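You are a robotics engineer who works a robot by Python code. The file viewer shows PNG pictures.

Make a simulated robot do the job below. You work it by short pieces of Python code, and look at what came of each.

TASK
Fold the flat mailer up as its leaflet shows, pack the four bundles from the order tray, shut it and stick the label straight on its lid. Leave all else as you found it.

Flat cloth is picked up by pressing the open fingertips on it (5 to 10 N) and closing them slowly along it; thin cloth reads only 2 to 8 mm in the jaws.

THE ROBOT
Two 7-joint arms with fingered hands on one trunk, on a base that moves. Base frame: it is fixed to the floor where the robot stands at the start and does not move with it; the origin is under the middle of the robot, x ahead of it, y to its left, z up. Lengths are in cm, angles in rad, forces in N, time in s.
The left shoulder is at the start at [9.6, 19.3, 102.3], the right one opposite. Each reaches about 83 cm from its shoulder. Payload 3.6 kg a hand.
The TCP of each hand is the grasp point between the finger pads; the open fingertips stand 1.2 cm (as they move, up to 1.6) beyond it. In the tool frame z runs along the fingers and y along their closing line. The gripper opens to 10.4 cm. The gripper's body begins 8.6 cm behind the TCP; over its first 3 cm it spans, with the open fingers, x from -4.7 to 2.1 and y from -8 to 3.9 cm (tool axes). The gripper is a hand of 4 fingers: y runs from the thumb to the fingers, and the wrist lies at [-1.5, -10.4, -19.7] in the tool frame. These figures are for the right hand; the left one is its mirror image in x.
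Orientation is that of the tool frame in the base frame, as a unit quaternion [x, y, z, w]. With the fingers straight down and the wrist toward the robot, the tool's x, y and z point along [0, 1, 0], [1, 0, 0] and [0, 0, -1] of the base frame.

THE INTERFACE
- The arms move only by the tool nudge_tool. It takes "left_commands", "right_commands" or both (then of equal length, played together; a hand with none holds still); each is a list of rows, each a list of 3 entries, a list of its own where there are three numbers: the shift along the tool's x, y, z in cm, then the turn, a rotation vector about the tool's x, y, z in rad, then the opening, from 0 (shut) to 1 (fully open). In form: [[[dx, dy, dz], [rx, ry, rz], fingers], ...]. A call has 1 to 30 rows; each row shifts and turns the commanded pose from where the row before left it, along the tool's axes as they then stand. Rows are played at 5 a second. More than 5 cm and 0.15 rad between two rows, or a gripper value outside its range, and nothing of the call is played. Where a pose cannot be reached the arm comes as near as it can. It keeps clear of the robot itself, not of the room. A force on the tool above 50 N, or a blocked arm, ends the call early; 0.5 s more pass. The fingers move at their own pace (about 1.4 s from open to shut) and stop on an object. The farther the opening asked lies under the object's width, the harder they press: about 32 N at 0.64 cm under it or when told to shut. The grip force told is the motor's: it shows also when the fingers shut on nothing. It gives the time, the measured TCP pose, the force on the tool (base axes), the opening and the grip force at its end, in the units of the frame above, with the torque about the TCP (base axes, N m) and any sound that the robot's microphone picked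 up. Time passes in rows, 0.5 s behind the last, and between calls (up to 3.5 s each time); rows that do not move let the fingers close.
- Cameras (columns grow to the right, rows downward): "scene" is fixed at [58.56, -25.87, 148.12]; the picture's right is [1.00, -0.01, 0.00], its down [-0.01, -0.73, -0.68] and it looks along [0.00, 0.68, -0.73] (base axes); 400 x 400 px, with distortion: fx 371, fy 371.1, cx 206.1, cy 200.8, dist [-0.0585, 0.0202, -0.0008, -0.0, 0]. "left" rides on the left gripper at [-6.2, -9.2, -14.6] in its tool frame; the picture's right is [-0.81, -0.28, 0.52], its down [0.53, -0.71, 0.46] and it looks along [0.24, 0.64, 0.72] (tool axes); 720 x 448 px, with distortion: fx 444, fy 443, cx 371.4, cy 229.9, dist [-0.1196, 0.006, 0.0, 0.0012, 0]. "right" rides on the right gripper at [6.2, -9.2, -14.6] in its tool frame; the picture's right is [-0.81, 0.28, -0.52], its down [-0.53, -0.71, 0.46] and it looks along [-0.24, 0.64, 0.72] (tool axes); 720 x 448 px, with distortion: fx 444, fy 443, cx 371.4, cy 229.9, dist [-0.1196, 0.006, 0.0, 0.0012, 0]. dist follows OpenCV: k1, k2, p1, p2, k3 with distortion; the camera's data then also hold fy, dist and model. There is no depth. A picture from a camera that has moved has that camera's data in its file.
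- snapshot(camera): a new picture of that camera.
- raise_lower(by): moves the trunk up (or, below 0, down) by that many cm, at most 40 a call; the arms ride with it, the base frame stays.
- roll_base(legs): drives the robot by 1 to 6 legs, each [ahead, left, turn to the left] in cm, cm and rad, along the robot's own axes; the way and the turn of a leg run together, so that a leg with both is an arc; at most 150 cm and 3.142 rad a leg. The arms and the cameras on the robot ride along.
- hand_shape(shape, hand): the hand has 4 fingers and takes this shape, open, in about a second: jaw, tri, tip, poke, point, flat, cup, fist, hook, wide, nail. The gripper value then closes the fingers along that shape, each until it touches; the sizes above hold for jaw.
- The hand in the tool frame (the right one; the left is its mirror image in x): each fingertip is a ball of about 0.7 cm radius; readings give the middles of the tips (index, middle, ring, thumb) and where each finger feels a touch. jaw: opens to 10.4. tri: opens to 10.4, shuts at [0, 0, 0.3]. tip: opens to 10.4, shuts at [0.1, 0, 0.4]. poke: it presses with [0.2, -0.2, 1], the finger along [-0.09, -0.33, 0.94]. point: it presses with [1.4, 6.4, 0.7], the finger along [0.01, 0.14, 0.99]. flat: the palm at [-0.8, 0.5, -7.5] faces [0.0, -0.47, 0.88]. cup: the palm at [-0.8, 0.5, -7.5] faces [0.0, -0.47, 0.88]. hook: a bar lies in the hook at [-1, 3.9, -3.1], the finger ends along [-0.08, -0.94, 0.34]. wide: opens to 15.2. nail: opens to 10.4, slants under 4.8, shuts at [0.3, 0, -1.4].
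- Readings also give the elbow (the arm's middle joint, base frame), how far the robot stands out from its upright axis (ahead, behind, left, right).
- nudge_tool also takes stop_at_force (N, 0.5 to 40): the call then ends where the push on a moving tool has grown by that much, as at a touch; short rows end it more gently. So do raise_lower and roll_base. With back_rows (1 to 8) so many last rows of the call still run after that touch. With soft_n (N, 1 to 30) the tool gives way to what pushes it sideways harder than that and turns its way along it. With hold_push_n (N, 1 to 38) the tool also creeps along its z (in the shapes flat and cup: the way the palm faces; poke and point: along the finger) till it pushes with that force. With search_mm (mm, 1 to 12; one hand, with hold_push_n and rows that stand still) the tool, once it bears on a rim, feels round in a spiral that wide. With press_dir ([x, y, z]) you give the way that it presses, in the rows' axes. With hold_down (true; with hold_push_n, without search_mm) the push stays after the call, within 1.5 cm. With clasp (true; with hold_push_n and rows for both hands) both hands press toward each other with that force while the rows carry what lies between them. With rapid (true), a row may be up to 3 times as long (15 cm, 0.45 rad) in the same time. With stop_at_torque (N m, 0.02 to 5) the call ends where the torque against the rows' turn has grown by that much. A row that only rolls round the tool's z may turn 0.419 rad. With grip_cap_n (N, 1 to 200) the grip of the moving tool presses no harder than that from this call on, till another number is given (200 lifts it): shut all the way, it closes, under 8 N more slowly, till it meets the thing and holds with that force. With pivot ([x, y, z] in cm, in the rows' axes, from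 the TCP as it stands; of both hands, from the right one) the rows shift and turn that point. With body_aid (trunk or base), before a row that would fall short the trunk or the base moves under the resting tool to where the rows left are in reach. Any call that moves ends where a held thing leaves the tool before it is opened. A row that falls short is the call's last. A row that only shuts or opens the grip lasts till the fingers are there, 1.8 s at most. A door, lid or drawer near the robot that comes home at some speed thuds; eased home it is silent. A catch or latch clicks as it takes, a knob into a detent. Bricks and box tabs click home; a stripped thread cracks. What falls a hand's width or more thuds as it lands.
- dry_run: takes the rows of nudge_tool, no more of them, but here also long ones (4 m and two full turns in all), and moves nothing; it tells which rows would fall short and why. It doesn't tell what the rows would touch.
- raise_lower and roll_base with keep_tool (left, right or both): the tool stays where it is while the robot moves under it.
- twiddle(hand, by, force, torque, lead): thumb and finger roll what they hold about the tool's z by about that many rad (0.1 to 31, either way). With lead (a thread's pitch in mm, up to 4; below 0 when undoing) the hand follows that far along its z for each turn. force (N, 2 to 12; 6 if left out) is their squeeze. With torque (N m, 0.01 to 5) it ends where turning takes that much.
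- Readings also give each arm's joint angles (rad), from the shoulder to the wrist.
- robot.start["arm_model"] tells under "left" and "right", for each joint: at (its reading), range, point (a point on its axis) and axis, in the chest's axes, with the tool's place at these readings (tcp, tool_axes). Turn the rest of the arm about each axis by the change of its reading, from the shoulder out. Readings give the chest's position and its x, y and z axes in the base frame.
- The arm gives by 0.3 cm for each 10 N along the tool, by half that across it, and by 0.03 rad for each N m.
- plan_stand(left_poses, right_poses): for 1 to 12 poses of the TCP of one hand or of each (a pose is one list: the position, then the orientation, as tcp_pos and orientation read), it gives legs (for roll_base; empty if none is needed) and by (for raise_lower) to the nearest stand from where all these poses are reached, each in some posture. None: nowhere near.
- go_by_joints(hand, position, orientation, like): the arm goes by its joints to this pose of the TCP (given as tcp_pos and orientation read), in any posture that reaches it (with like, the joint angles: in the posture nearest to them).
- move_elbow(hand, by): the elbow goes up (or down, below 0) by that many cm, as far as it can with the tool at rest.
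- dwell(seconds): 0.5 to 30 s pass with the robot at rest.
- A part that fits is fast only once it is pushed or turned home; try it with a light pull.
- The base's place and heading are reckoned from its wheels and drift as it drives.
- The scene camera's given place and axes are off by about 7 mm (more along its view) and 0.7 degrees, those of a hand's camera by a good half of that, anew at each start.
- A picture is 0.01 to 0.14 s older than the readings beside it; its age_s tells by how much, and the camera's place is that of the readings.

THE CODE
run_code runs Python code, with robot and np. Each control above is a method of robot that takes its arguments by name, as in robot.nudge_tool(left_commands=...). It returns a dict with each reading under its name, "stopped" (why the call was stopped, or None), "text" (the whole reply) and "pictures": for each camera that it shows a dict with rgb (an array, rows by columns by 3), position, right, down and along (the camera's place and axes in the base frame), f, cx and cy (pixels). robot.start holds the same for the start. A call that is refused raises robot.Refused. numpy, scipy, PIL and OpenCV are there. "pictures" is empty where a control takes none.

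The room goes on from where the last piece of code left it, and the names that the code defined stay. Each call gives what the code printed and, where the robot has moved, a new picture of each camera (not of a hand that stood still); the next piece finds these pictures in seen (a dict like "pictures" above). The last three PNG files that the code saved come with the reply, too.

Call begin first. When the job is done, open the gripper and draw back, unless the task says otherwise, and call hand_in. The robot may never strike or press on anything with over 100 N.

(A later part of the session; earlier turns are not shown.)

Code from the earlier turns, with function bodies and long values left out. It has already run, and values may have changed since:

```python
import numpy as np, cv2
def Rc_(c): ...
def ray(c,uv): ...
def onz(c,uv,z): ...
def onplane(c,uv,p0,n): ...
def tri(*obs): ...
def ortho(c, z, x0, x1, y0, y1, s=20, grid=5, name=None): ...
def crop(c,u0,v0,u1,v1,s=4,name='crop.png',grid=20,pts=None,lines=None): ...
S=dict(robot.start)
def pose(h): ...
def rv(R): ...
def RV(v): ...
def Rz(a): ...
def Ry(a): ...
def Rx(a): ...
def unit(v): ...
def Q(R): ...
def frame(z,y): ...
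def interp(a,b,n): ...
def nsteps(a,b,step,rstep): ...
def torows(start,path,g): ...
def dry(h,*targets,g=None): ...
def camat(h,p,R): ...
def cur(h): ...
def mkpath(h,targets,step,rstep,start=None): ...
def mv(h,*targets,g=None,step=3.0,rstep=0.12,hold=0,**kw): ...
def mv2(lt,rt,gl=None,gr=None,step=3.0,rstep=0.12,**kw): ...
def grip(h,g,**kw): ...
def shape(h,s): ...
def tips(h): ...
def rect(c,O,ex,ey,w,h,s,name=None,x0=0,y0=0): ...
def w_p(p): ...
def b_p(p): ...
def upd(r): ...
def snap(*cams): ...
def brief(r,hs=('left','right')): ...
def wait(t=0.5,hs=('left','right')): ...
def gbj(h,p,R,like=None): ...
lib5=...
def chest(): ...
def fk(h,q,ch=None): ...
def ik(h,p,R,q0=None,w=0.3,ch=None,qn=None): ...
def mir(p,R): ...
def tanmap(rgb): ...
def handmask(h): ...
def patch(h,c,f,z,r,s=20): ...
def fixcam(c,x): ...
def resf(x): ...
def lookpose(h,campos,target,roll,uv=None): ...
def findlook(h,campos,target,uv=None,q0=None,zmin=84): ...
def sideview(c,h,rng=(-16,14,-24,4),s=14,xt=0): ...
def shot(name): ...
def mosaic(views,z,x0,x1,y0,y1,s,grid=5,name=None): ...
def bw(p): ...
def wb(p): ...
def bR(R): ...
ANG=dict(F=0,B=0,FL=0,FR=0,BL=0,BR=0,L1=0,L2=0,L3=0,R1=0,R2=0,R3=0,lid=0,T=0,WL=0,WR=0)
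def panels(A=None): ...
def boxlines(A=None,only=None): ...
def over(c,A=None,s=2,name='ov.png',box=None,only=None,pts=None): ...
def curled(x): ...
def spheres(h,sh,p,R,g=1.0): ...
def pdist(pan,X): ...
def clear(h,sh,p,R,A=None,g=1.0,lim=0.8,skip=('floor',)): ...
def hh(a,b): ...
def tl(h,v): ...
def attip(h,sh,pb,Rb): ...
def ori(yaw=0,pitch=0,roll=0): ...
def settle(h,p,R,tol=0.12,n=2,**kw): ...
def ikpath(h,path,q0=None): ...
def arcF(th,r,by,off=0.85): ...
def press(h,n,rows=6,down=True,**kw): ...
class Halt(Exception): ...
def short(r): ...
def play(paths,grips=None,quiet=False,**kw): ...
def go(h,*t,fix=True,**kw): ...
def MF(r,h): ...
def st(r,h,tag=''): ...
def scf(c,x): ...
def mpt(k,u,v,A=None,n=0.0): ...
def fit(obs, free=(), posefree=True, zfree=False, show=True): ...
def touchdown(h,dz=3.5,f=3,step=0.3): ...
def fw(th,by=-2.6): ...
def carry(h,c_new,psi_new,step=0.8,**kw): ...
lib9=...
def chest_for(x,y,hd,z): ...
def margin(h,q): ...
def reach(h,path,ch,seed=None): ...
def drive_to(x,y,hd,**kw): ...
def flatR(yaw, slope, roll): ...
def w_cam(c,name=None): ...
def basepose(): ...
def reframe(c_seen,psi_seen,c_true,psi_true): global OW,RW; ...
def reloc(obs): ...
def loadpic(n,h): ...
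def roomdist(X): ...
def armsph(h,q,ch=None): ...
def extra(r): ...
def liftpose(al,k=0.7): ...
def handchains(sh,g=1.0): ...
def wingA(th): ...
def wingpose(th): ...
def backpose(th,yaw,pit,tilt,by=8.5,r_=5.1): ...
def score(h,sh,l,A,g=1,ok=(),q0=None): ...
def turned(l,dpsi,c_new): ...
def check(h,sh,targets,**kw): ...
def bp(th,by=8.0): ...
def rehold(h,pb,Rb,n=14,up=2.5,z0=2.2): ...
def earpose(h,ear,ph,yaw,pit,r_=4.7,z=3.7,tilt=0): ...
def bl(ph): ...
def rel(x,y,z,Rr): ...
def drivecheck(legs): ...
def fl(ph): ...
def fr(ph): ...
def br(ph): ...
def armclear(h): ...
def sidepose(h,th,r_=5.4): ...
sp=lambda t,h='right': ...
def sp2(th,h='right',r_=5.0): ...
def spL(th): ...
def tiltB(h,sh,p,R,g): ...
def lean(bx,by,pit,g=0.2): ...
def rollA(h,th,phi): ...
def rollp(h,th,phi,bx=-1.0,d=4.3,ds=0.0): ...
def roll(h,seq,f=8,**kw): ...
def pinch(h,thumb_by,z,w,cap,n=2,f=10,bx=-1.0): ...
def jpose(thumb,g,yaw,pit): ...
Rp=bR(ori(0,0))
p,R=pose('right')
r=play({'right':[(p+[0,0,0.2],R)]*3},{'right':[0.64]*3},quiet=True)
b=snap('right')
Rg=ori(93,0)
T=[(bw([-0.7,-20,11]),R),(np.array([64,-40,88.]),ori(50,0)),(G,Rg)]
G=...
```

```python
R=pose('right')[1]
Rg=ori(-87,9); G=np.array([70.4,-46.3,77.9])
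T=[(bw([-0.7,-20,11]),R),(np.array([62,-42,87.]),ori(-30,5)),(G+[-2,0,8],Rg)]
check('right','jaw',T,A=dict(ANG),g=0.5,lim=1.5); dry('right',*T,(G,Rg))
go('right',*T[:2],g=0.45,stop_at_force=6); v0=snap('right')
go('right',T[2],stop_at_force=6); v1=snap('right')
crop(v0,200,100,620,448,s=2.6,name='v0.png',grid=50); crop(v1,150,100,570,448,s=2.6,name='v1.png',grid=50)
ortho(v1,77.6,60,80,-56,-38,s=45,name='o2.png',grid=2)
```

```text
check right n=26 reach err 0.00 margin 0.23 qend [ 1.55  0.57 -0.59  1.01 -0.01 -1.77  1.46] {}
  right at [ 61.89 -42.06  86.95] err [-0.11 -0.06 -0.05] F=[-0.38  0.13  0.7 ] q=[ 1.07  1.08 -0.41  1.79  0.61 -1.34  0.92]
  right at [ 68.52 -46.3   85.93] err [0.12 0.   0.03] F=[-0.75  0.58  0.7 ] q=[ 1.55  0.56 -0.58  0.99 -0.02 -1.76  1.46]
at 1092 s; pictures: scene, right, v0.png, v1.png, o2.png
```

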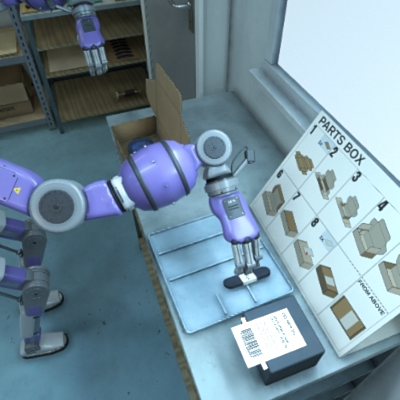

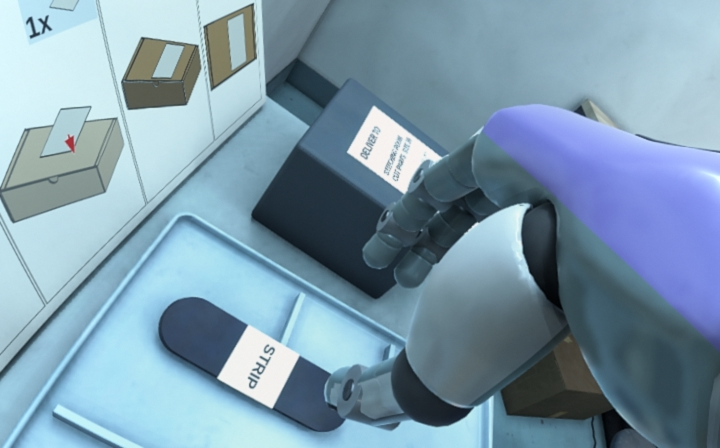

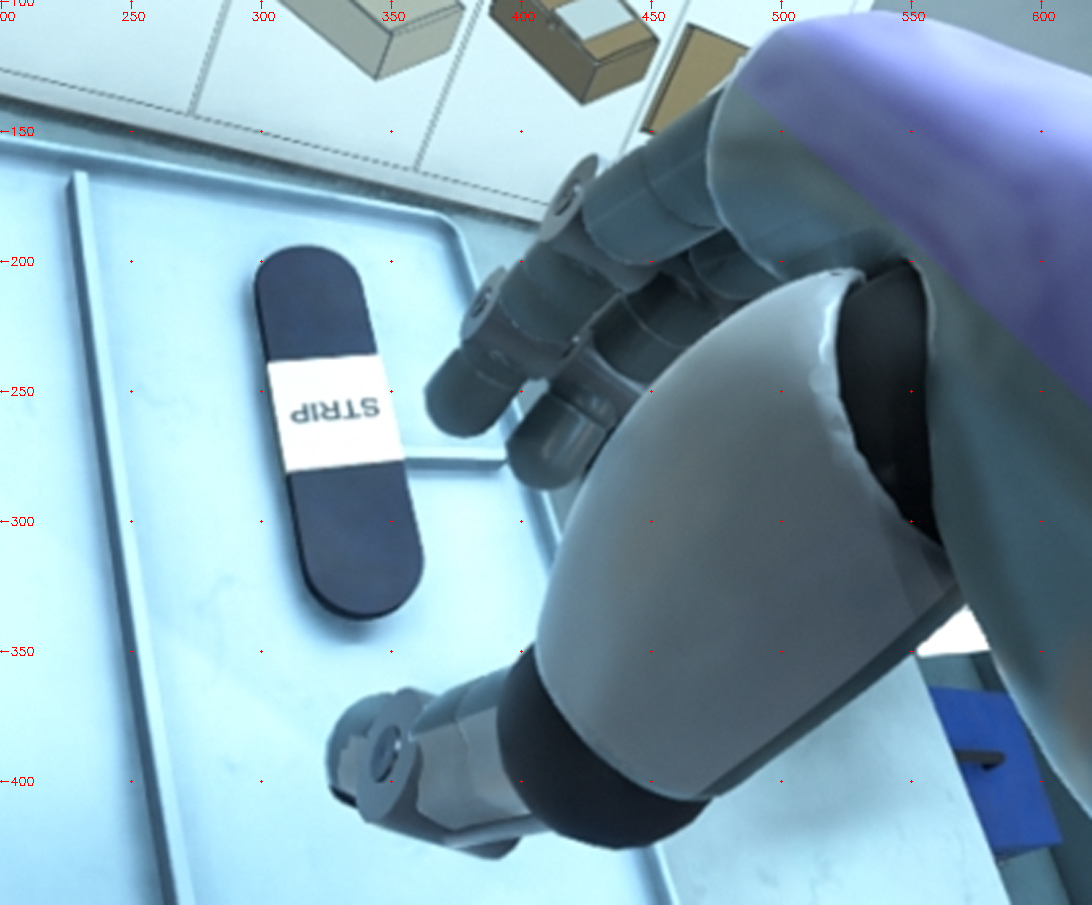

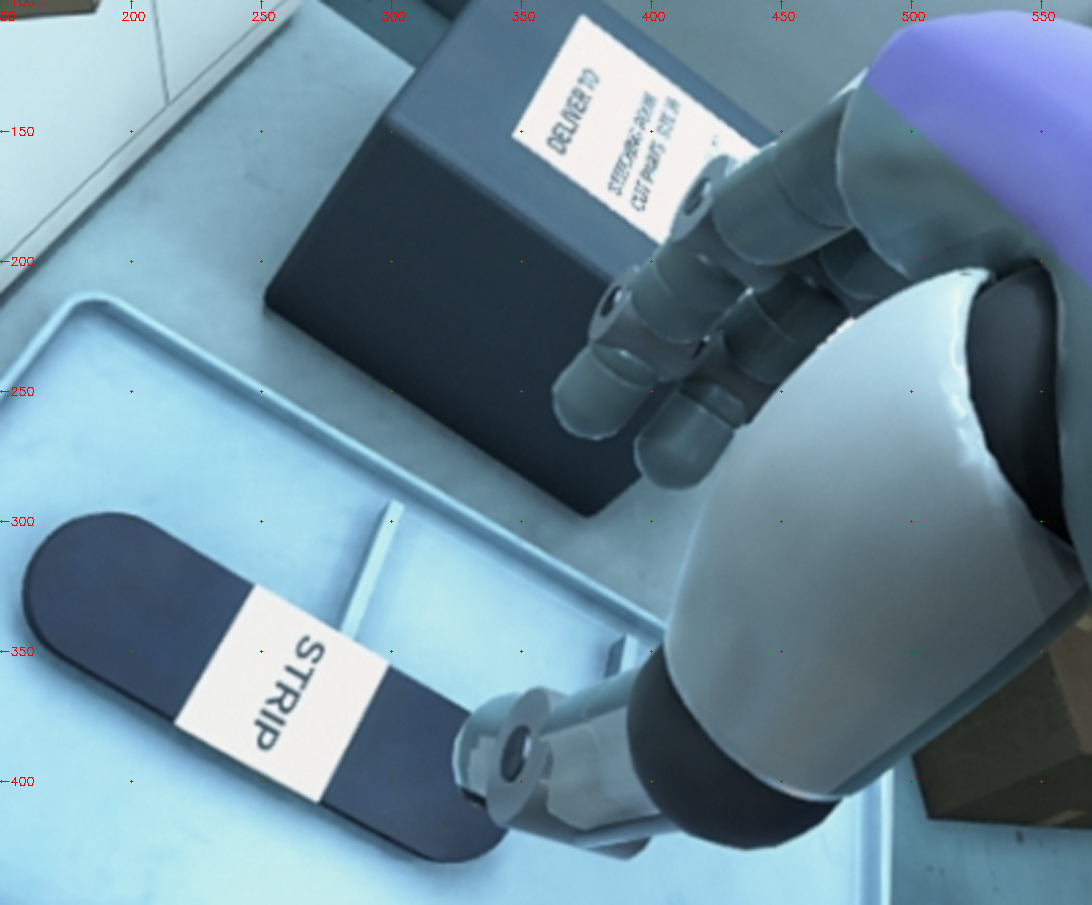

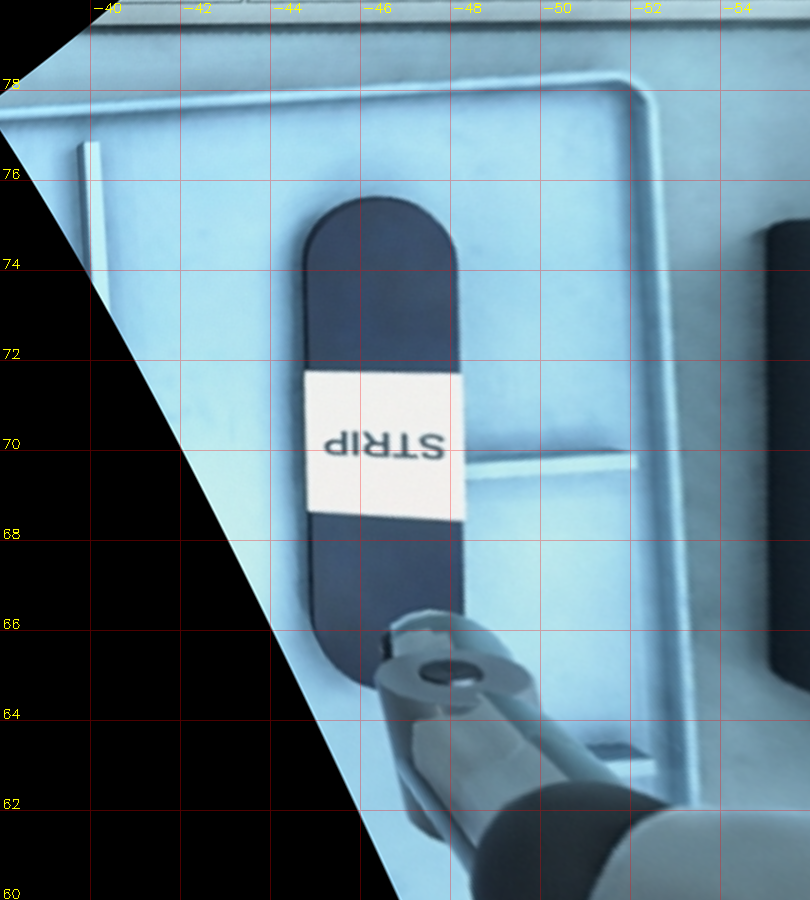

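```python
f0=lambda u:(200+u[0]/2.6-0.3,100+u[1]/2.6-0.3); f1=lambda u:(150+u[0]/2.6-0.3,100+u[1]/2.6-0.3)
SP_=[]
for u0,u1 in (((269,362),(175,722)),((377,354),(256,584)),((404,459),(390,665)),((287,472),(319,802)),((504,455),(397,504))):
    t_=tri((v0,f0(u0)),(v1,f1(u1))); print(t_); SP_.append(t_[0])
```

```text
(array([ 71.67, -45.08,  76.95]), array([0.03, 0.03]))
(array([ 71.74, -47.93,  77.98]), array([0.07, 0.07]))
(array([ 68.5 , -48.01,  78.01]), array([0.02, 0.02]))
(array([ 68.44, -45.16,  76.9 ]), array([0.04, 0.04]))
(array([ 69.62, -52.58,  76.85]), array([0.09, 0.09]))
at 1092 s; pictures: none, as the robot has not moved
```

```python
l=jpose([69.8,-43.8,77.25],0.38,-88,6)
go('right',(l[0]+[0,0,3],l[1]),(l[0]+[0,0,0.8],l[1]),g=0.38,step=1.2,stop_at_force=3); print(tips('right'))
r=touchdown('right',1.0,f=1.5,step=0.15); print(tips('right'))
b=snap('right'); crop(b,150,100,560,448,s=2.6,name='b.png',grid=50)
```

```text
right at [ 69.9  -46.65  78.37] err [ 0.01 -0.11 -0.22] F=[ 0.06 -0.13  0.  ] q=[ 1.59  0.43 -0.58  0.61 -0.04 -1.5   1.51]
[[ 70.52 -49.31  78.22]
 [ 68.9  -49.36  78.22]
 [ 67.28 -49.56  78.71]
 [ 69.84 -43.91  77.77]]
  !! ["stopped in row 7 (right hand): the force on the tool changed by as much as was asked; the commanded pose now lies on the row's line, as far along as the tool got"]
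touchdown tip [  8.32 -50.4    1.78] F [-0.66  0.23  0.1 ] touch [None, [-0.68, 2.46, 1.08], None, [0.4, -3.11, 1.26]] | stopped in row 7 (right hand): the force on the tool changed by as much as was asked; the commanded pose now lies on the row's line, as far along as the tool got 
[[ 70.49 -49.15  77.83]
 [ 68.87 -49.19  77.83]
 [ 67.25 -49.4   78.32]
 [ 69.82 -43.74  77.38]]
at 1098 s; pictures: scene, right, b.png
```

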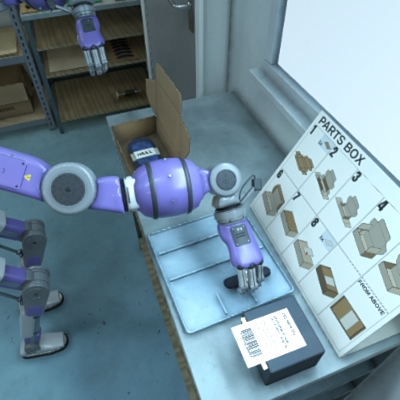

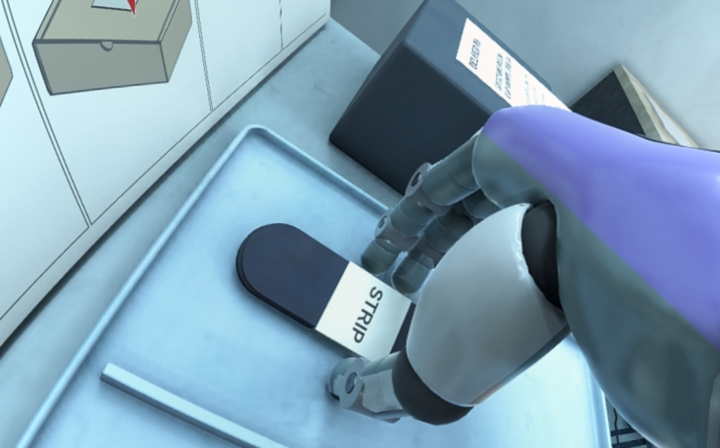

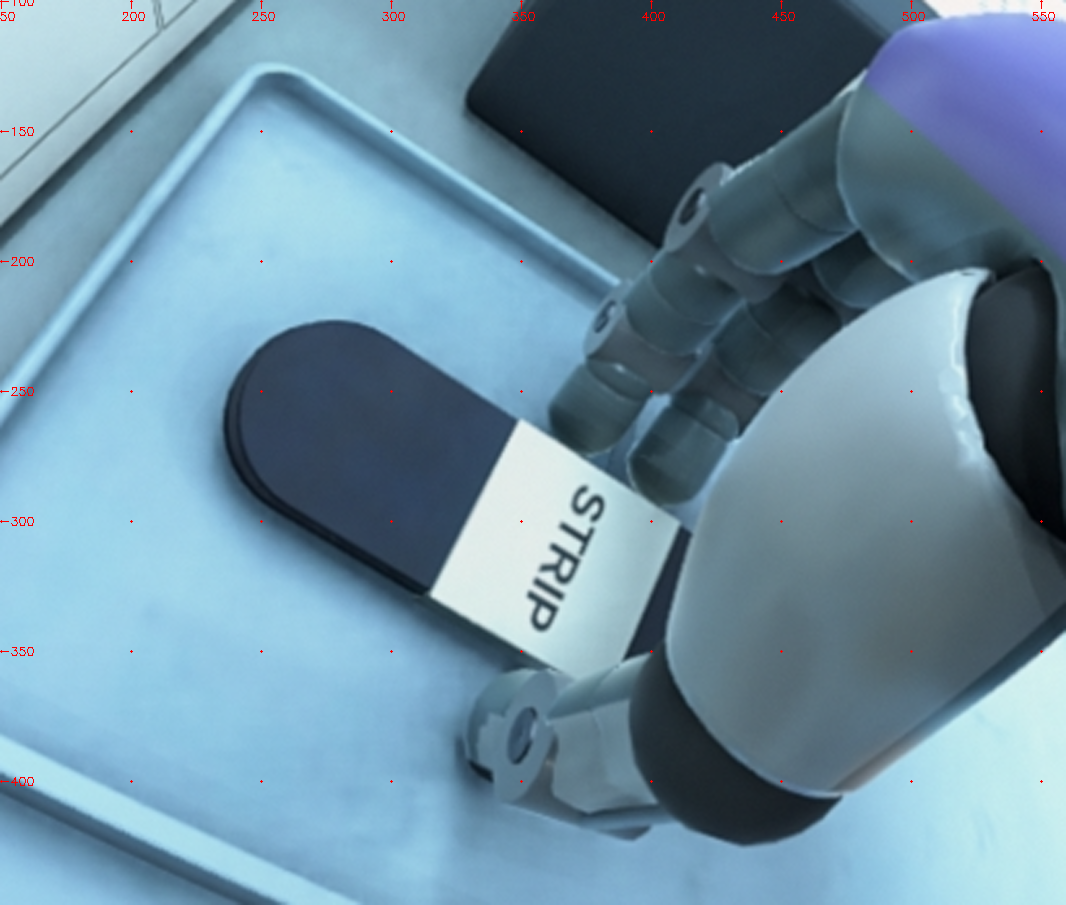

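```python
r=grip('right',0.15,grip_cap_n=5); r=grip('right',0.15,grip_cap_n=7); print(tips('right'))
p,R=pose('right')
r=mv('right',(p+[0,0,0.9],R),step=0.3,quiet=True); st(r,'right','lift'); print(r['right_gripper_width'],r['right_grasp_force'],r['right_fingertips'])
b=snap('right'); crop(b,150,100,560,448,s=2.6,name='b.png',grid=50)
```

```text
t=1098.7 stop=None
  right p=[ 69.87 -46.49  78.03] F=[-0.78  0.49  0.2 ] T=[ 0.01  0.04 -0.01] w=2.72 gf=3.5
  ! left_mean force: [-0.15, 0.09, 0.09]
  ! right_mean force: [-0.42, -0.66, 0.65]
  ! right_touch: [[0.62, 1.45, 0.51], [-0.81, 1.65, 1.03], [-2.83, 1.3, 0.21], [-0.03, -1.63, 0.61]]
  ! stops so far: 1
t=1099.4 stop=None
  right p=[ 69.82 -46.5   77.97] F=[-1.18 -0.64  3.  ] T=[0.02 0.02 0.  ] w=2.36 gf=6.9
  ! left_mean force: [0.09, -0.25, 0.04]
  ! right_mean force: [-0.05, -0.41, 2.18]
  ! right_touch: [[0.56, 1.38, 0.51], [-1.09, 1.38, 0.58], [-2.81, 1.35, 0.19], [0.0, -1.56, 0.73]]
  ! stops so far: 1
[[ 70.49 -48.4   77.81]
 [ 68.81 -48.6   77.77]
 [ 67.11 -48.48  78.18]
 [ 69.73 -44.37  77.42]]
lift tip [  8.49 -49.64   2.57] F [-0.94  0.33 -0.2 ] touch [[0.61, 1.19, 0.56], [-1.07, 1.2, 0.63], None, [-0.39, -1.73, 0.91]] | None []
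2.08 4.5 [[0.57, 1.73, 0.36], [-1.12, 1.63, 0.33], [-2.8, 1.73, 0.05], [-0.01, -1.8, 0.36]]
at 1100 s; pictures: scene, right, b.png
```

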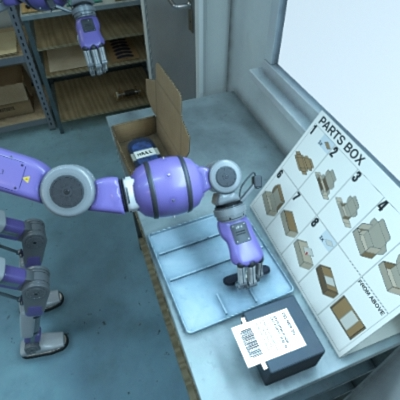

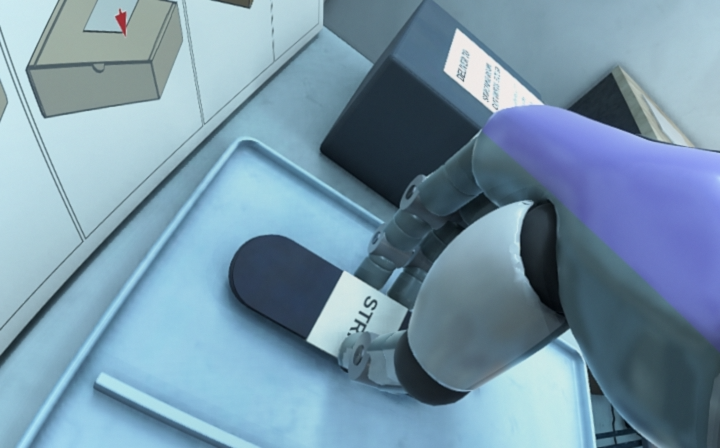

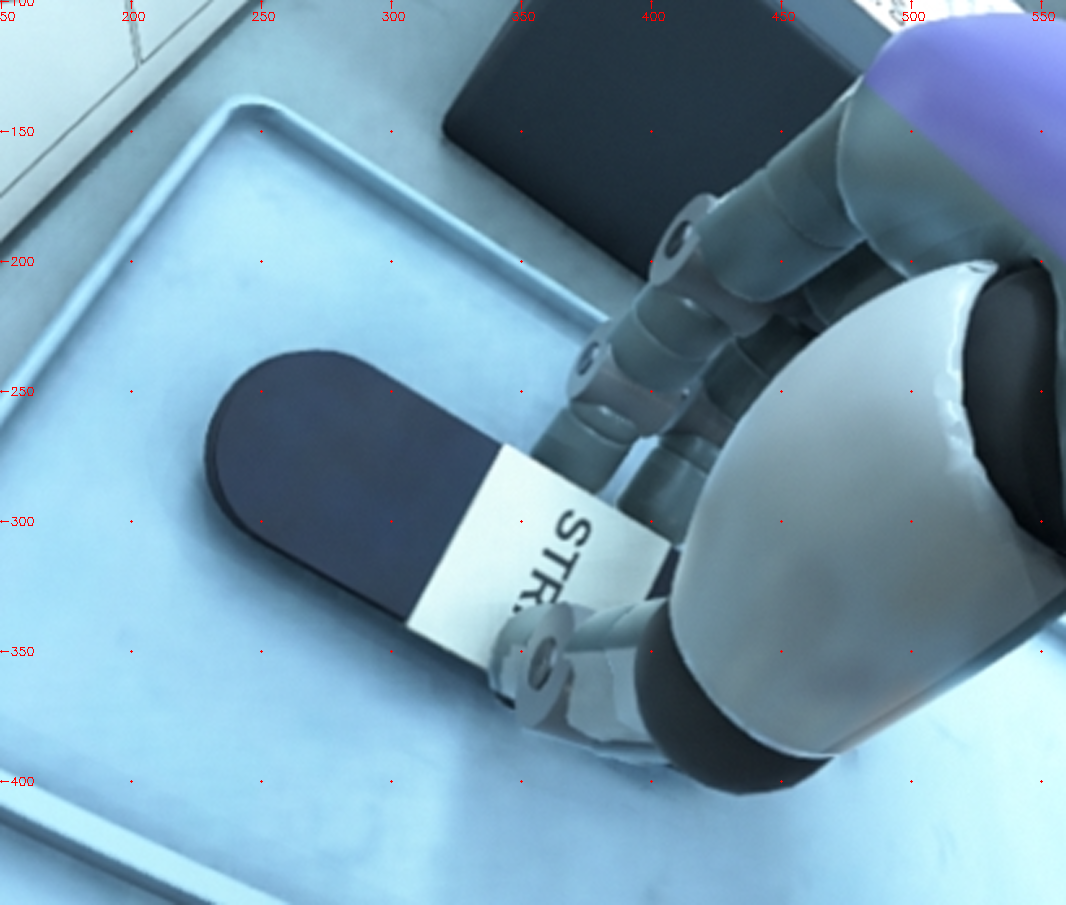

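```python
p,R=pose('right')
r=mv('right',(p+[0,0,0.5],R),step=0.25,quiet=True); st(r,'right','lift'); print(r['right_gripper_width'],r['right_grasp_force'])
b=snap('right'); crop(b,150,100,560,448,s=2.6,name='b.png',grid=50)
s=snap('scene'); crop(s,200,240,300,320,s=9,name='s.png',grid=1000)
```

```text
lift tip [  8.42 -49.58   3.17] F [ 0.38  0.18 -0.1 ] touch [[0.57, 1.23, 0.62], [-1.19, 1.19, 0.59], None, [-0.37, -1.63, 0.91]] | None []
2.04 4.7
at 1101 s; pictures: scene, right, b.png, s.png
```

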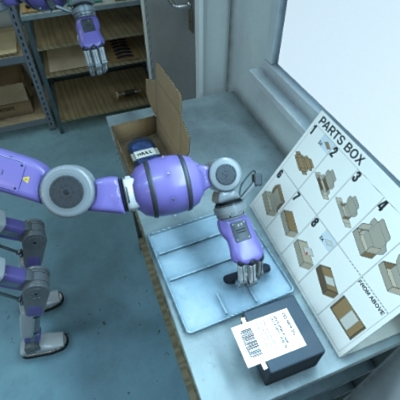

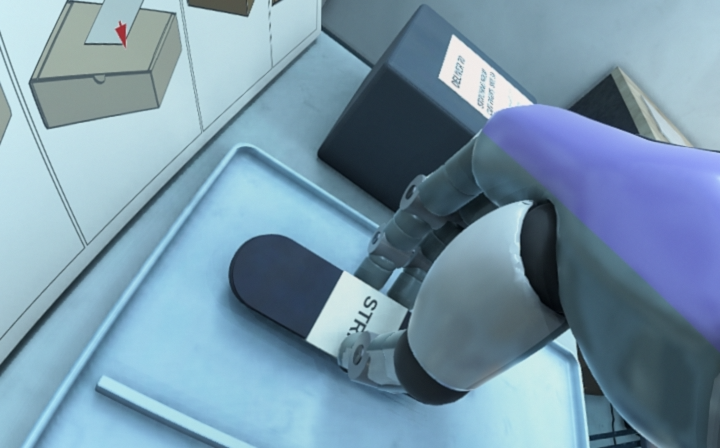

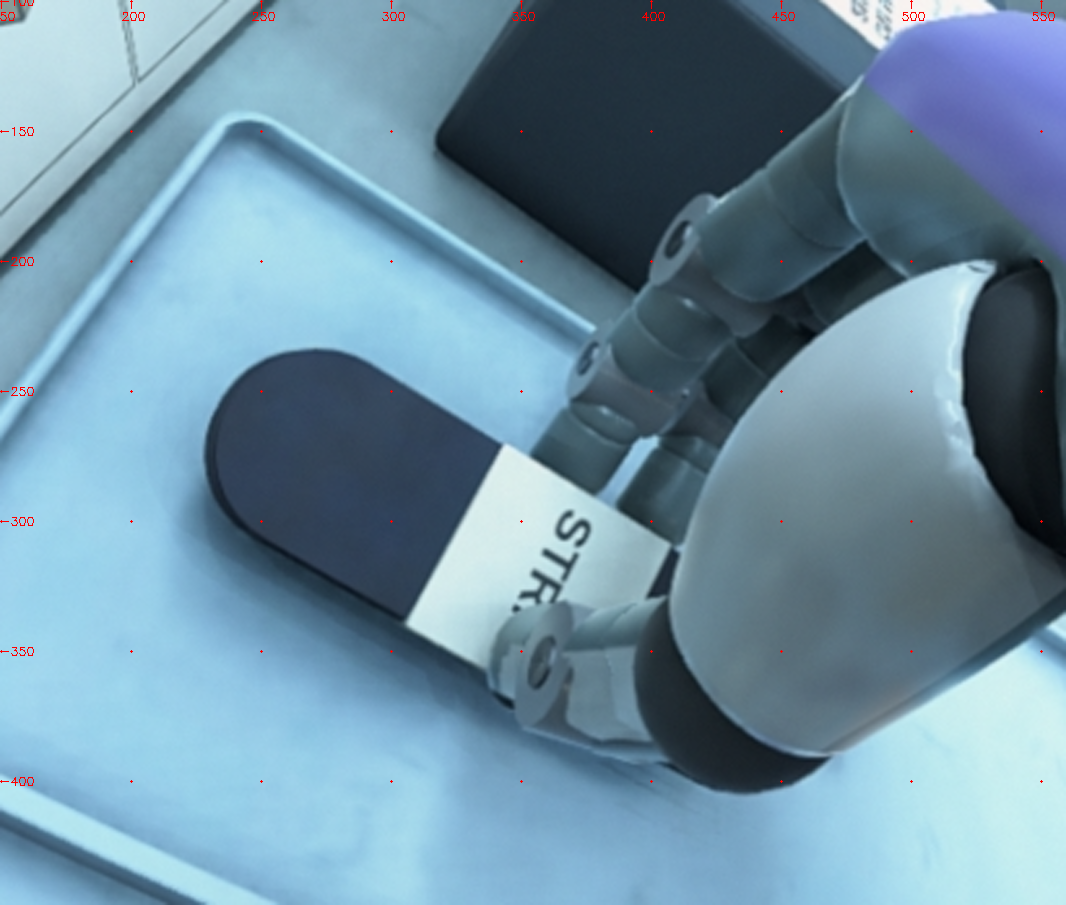

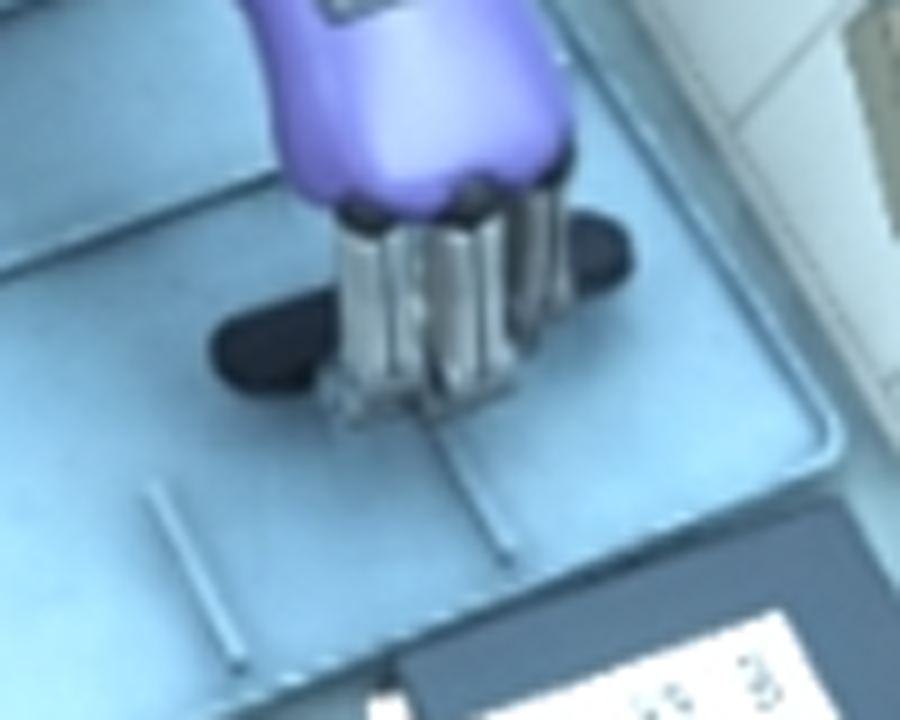

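```python
p,R=pose('right')
Rg=ori(-88,-10)
T=[(np.array([66.4,-49.15,p[2]]),Rg)]
dry('right',*T)
r=mv('right',*T,step=0.6,rstep=0.05,stop_at_force=3,quiet=True); st(r,'right','over'); print(r['right_gripper_width'],r['right_grasp_force'])
if not r['stopped']:
    r=touchdown('right',1.7,f=1.3,step=0.15); print(tips('right'))
b=snap('right'); crop(b,150,100,560,448,s=2.6,name='b.png',grid=50)
```

```text
over tip [  4.45 -51.48   2.5 ] F [ 0.33 -0.86 -0.2 ] touch [[0.62, 1.14, 0.68], [-1.09, 1.22, 0.61], None, [-0.3, -1.68, 1.08]] | None []
2.02 5.2
  !! ["stopped in row 7 (right hand): the force on the tool changed by as much as was asked; the commanded pose now lies on the row's line, as far along as the tool got"]
touchdown tip [  4.64 -51.46   2.  ] F [-0.16 -0.16  0.8 ] touch [[0.54, 1.3, 0.56], [-1.07, 1.18, 0.59], [-2.77, 1.0, 0.29], [-0.3, -1.68, 0.99]] | stopped in row 7 (right hand): the force on the tool changed by as much as was asked; the commanded pose now lies on the row's line, as far along as the tool got 
[[ 66.89 -50.47  78.05]
 [ 65.36 -50.52  78.09]
 [ 63.6  -50.61  78.42]
 [ 66.43 -47.09  78.64]]
at 1105 s; pictures: scene, right, b.png
```

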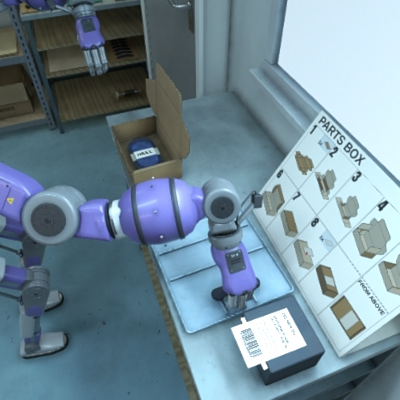

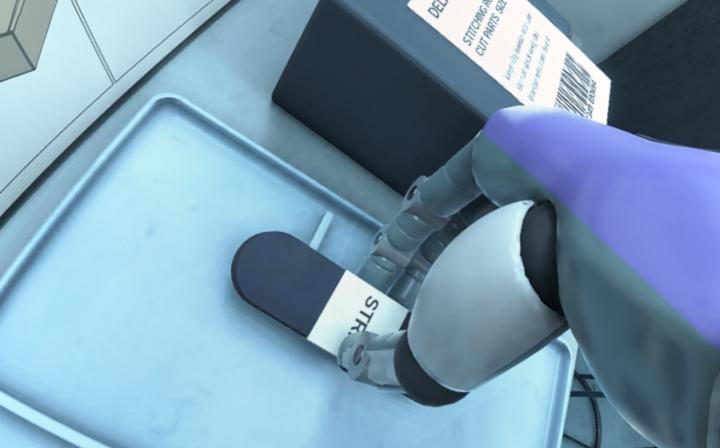

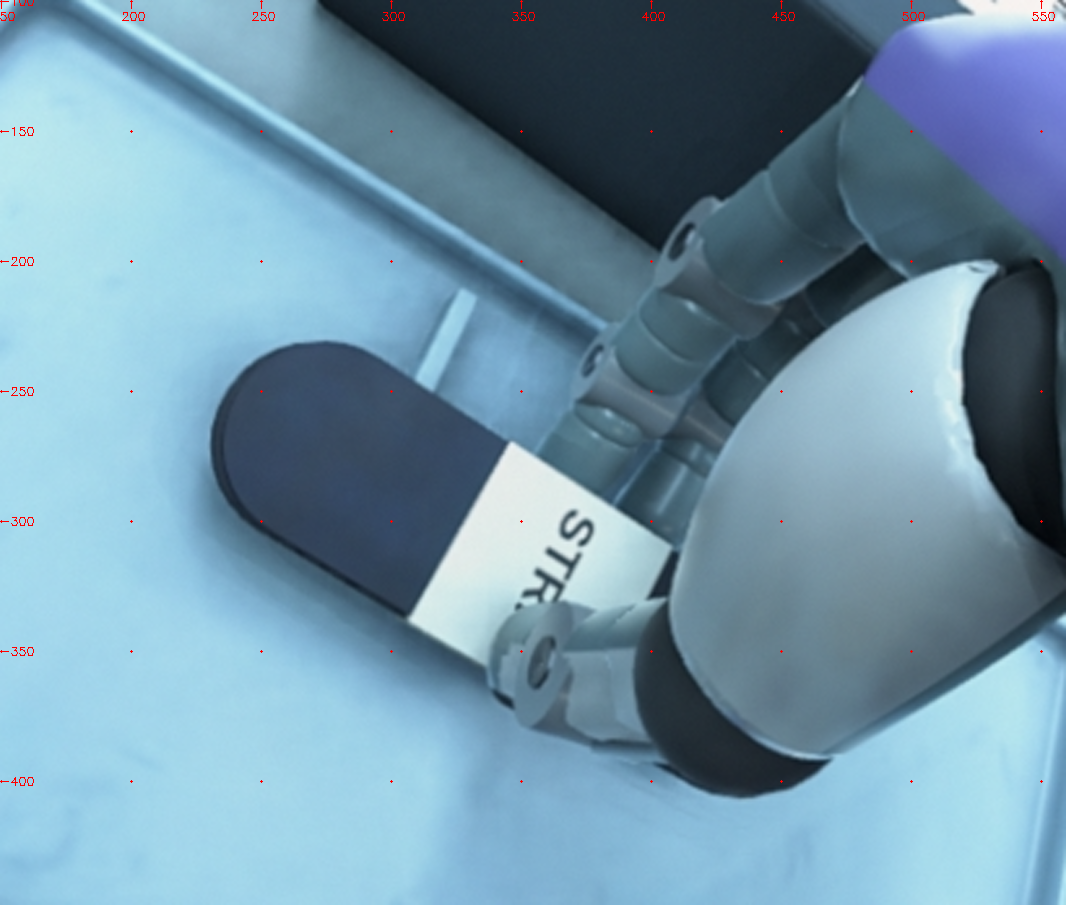

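```python
p,R=pose('right')
r=play({'right':[(p,R)]*3},{'right':[0.38]*3},quiet=True); st(r,'right','open')
b=snap('right'); ortho(b,77.85,60,76,-56,-42,s=45,name='o2.png',grid=2)
Rg=ori(-88,0)
go('right',(np.array([66.4,-48.6,78.6]),Rg),step=0.5,rstep=0.05,stop_at_force=2.5)
b=snap('right'); ortho(b,77.85,60,76,-56,-42,s=45,name='o3.png',grid=2); print(tips('right'))
```

```text
open tip [  4.78 -52.33   1.73] F [-0.03 -0.18  0.46] touch None | None []
  right at [ 66.3  -48.47  78.46] err [-0.1   0.13 -0.14] F=[0.14 0.69 0.3 ] q=[ 1.44  0.57 -0.45  0.89  0.07 -1.6   1.45]
[[ 67.01 -51.01  78.03]
 [ 65.29 -51.14  78.07]
 [ 63.62 -51.27  78.5 ]
 [ 66.24 -45.72  78.13]]
at 1109 s; pictures: scene, right, o2.png, o3.png
```

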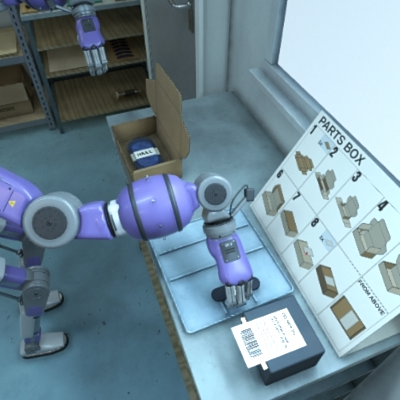

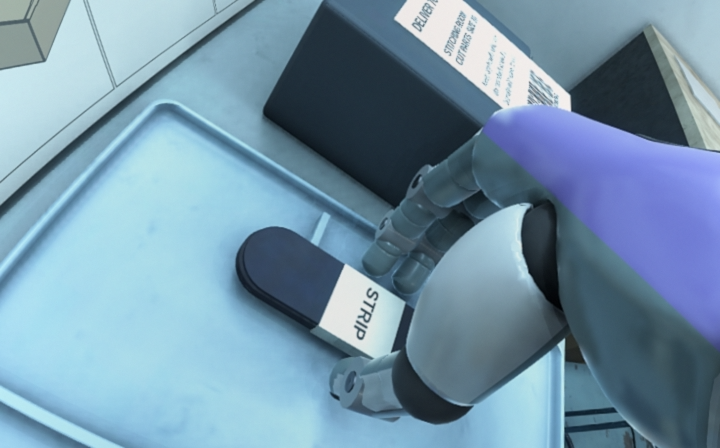

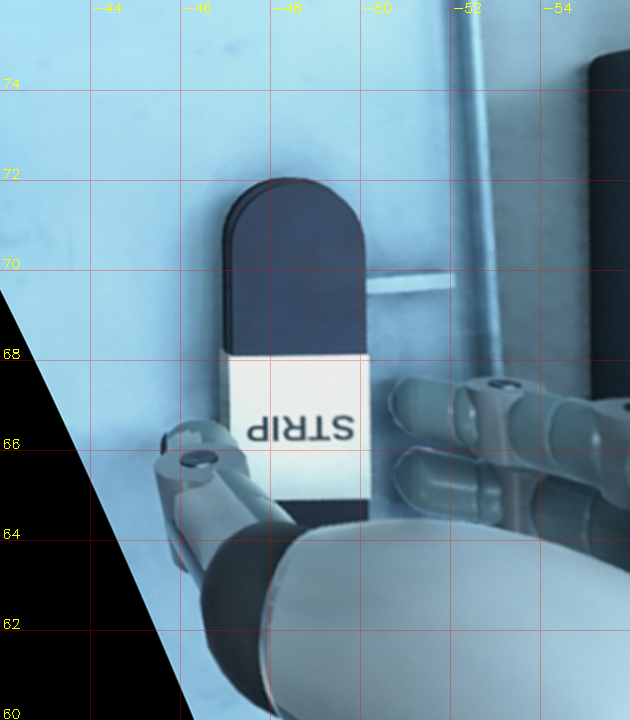

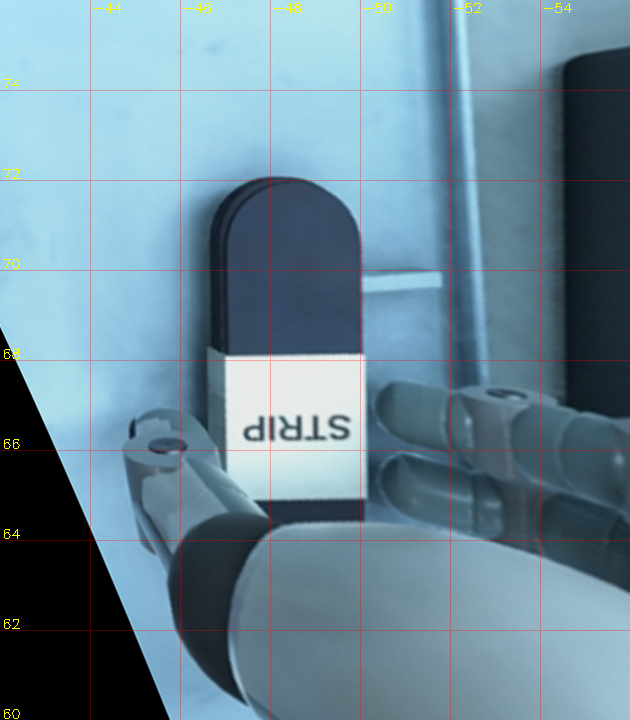

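```python
Rg=ori(-89.5,0)
go('right',(np.array([66.45,-48.6,77.9]),Rg),step=0.2,stop_at_force=2.5); print(tips('right'))
r=grip('right',0.1,grip_cap_n=6); r=grip('right',0.1,grip_cap_n=9)
p,R=pose('right')
r=mv('right',(p+[0,0,1.0],R),step=0.3,quiet=True); st(r,'right','lift'); print(r['right_gripper_width'],r['right_grasp_force'],r['right_fingertips'])
b=snap('right'); crop(b,150,100,560,448,s=2.0,name='b.png',grid=50)
```

```text
right at [ 66.46 -48.6   77.81] err [ 0.01 -0.   -0.09] F=[0.29 0.22 0.1 ] q=[ 1.45  0.56 -0.46  0.85  0.05 -1.58  1.46]
[[ 67.14 -51.15  77.38]
 [ 65.42 -51.26  77.43]
 [ 63.74 -51.36  77.86]
 [ 66.43 -45.85  77.47]]
t=1111.6 stop=None
  right p=[ 66.44 -48.6   77.8 ] F=[0.36 0.72 0.3 ] T=[ 0.01  0.04 -0.02] w=2.45 gf=5.4
  ! left_mean force: [-0.23, 0.16, 0.28]
  ! right_mean force: [-0.07, -0.02, 0.4]
  ! right_touch: [[0.64, 1.43, 0.41], [-1.12, 1.3, 0.4], [-2.69, 1.18, 0.1], [-0.06, -1.65, 0.29]]
  ! stops so far: 1
t=1112.0 stop=None
  right p=[ 66.44 -48.61  77.8 ] F=[-0.77 -0.37  0.1 ] T=[ 0.01 -0.    0.01] w=2.44 gf=9.2
  ! left_mean force: [-0.13, 0.18, 0.02]
  ! right_mean force: [0.07, -0.21, 0.18]
  ! right_touch: [[0.67, 1.5, 0.35], [-1.04, 1.28, 0.38], [-2.7, 1.26, 0.03], [0.03, -1.61, 0.36]]
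  ! stops so far: 1
lift tip [  4.95 -51.21   2.53] F [ 0.98  0.08 -0.7 ] touch [[0.65, 1.36, 0.42], [-1.01, 1.25, 0.46], [-2.7, 1.24, 0.08], [0.06, -1.64, 0.27]] | None []
2.45 8.8 [[0.63, 1.71, 0.41], [-1.13, 1.96, 0.38], [-2.86, 1.77, 0.09], [0.14, -2.27, 0.31]]
at 1113 s; pictures: scene, right, b.png
```

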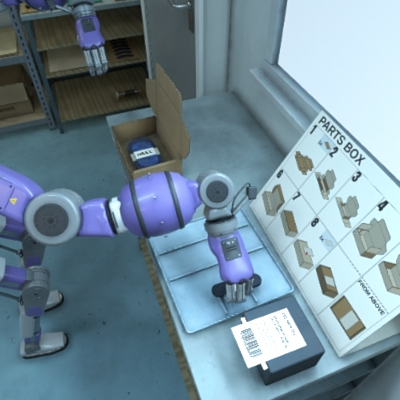

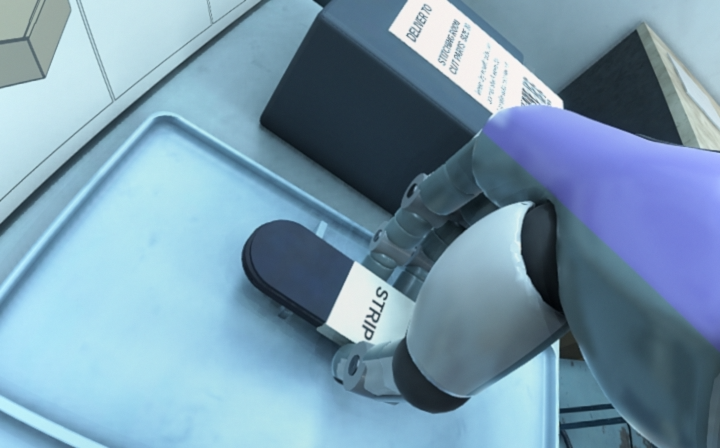

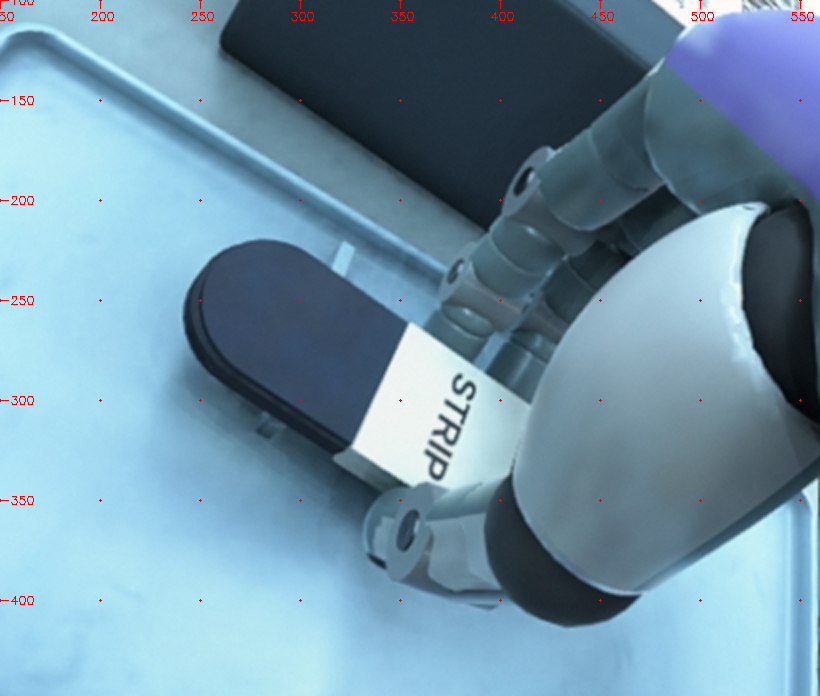

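```python
p,R=pose('right')
Rp=bR(ori(0,0))
T=[(np.array([64,-45,83.]),R),(np.array([60,-36,85.]),ori(-40,0)),(bw([-0.5,-24,10]),Rp),(bw([-0.3,0,10]),Rp)]
check('right','jaw',T,A=dict(ANG),g=0.3,lim=1.0); dry('right',*T)
r=go('right',*T,step=2.0,stop_at_force=5); print(r['right_touch'],r['right_gripper_width'])
go('right',(bw([0.0,0,5.0]),Rp),step=1.0,stop_at_force=3)
r=touchdown('right',1.8,f=1.8,step=0.2); print(wb(tips('right')))
p,R=pose('right')
go('right',(p+[0,0,0.15],R),step=0.2,fix=False)
r=play({'right':[(p+[0,0,0.15],R)]*3},{'right':[0.38]*3},quiet=True); st(r,'right','open')
go('right',(p+[-0.1,0,3],R),(bw([-1,-2,13]),R),(bw([-4,-12,17]),bR(ori(25,10))),step=1.5,stop_at_force=4)
a,b,s=snap('left','right','scene'); over(b,dict(ANG),s=2,name='b.png'); over(s,dict(ANG),s=6,box=(90,60,290,240),name='s.png')
```

```text
check right n=25 reach err 0.00 margin 0.13 qend [ 1.33  0.25 -0.87  1.92  0.3  -1.78  0.88] {'tray:index': (-0.7, 0)}
  right at [58.14  0.53 85.99] err [-0.08  0.04 -0.06] F=[-0.16  0.16  0.2 ] q=[ 1.33  0.24 -0.88  1.92  0.3  -1.77  0.89]
[[0.55, 1.34, 0.33], [-0.99, 1.26, 0.34], [-2.75, 1.22, 0.02], [0.02, -1.65, 0.27]] 2.38
  right at [58.52  0.52 81.1 ] err [0.01 0.01 0.05] F=[-0.04 -0.73  0.  ] q=[ 1.25  0.26 -0.91  1.85  0.23 -1.64  0.9 ]
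  !! ["stopped in row 7 (right hand): the force on the tool changed by as much as was asked; the commanded pose now lies on the row's line, as far along as the tool got"]
touchdown tip [1.83 0.28 3.53] F [-0.13 -0.06  0.1 ] touch [[0.63, 1.57, 0.58], [-1.13, 1.42, 0.35], [-2.66, 1.31, 0.0], [-0.04, -1.54, 0.41]] | stopped in row 7 (right hand): the force on the tool changed by as much as was asked; the commanded pose now lies on the row's line, as far along as the tool got 
[[ 1.83  0.28  3.53]
 [ 1.92 -1.3   3.51]
 [ 1.66 -2.84  3.97]
 [-2.15 -0.15  3.63]]
  right at [58.47  0.33 80.11] err [-0.    0.02 -0.02] F=[ 0.72 -0.36 -0.1 ] q=[ 1.23  0.27 -0.92  1.85  0.22 -1.62  0.9 ]
open tip [2.52 0.43 3.67] F [-0.02 -0.2   0.02] touch None | None []
  right at [ 55.37 -11.76  92.96] err [-0.03 -0.01 -0.09] F=[-0.42 -0.59 -0.1 ] q=[ 1.17  0.72 -0.47  2.26  0.81 -1.47  0.41]
at 1152 s; pictures: scene, right, b.png, s.png
```

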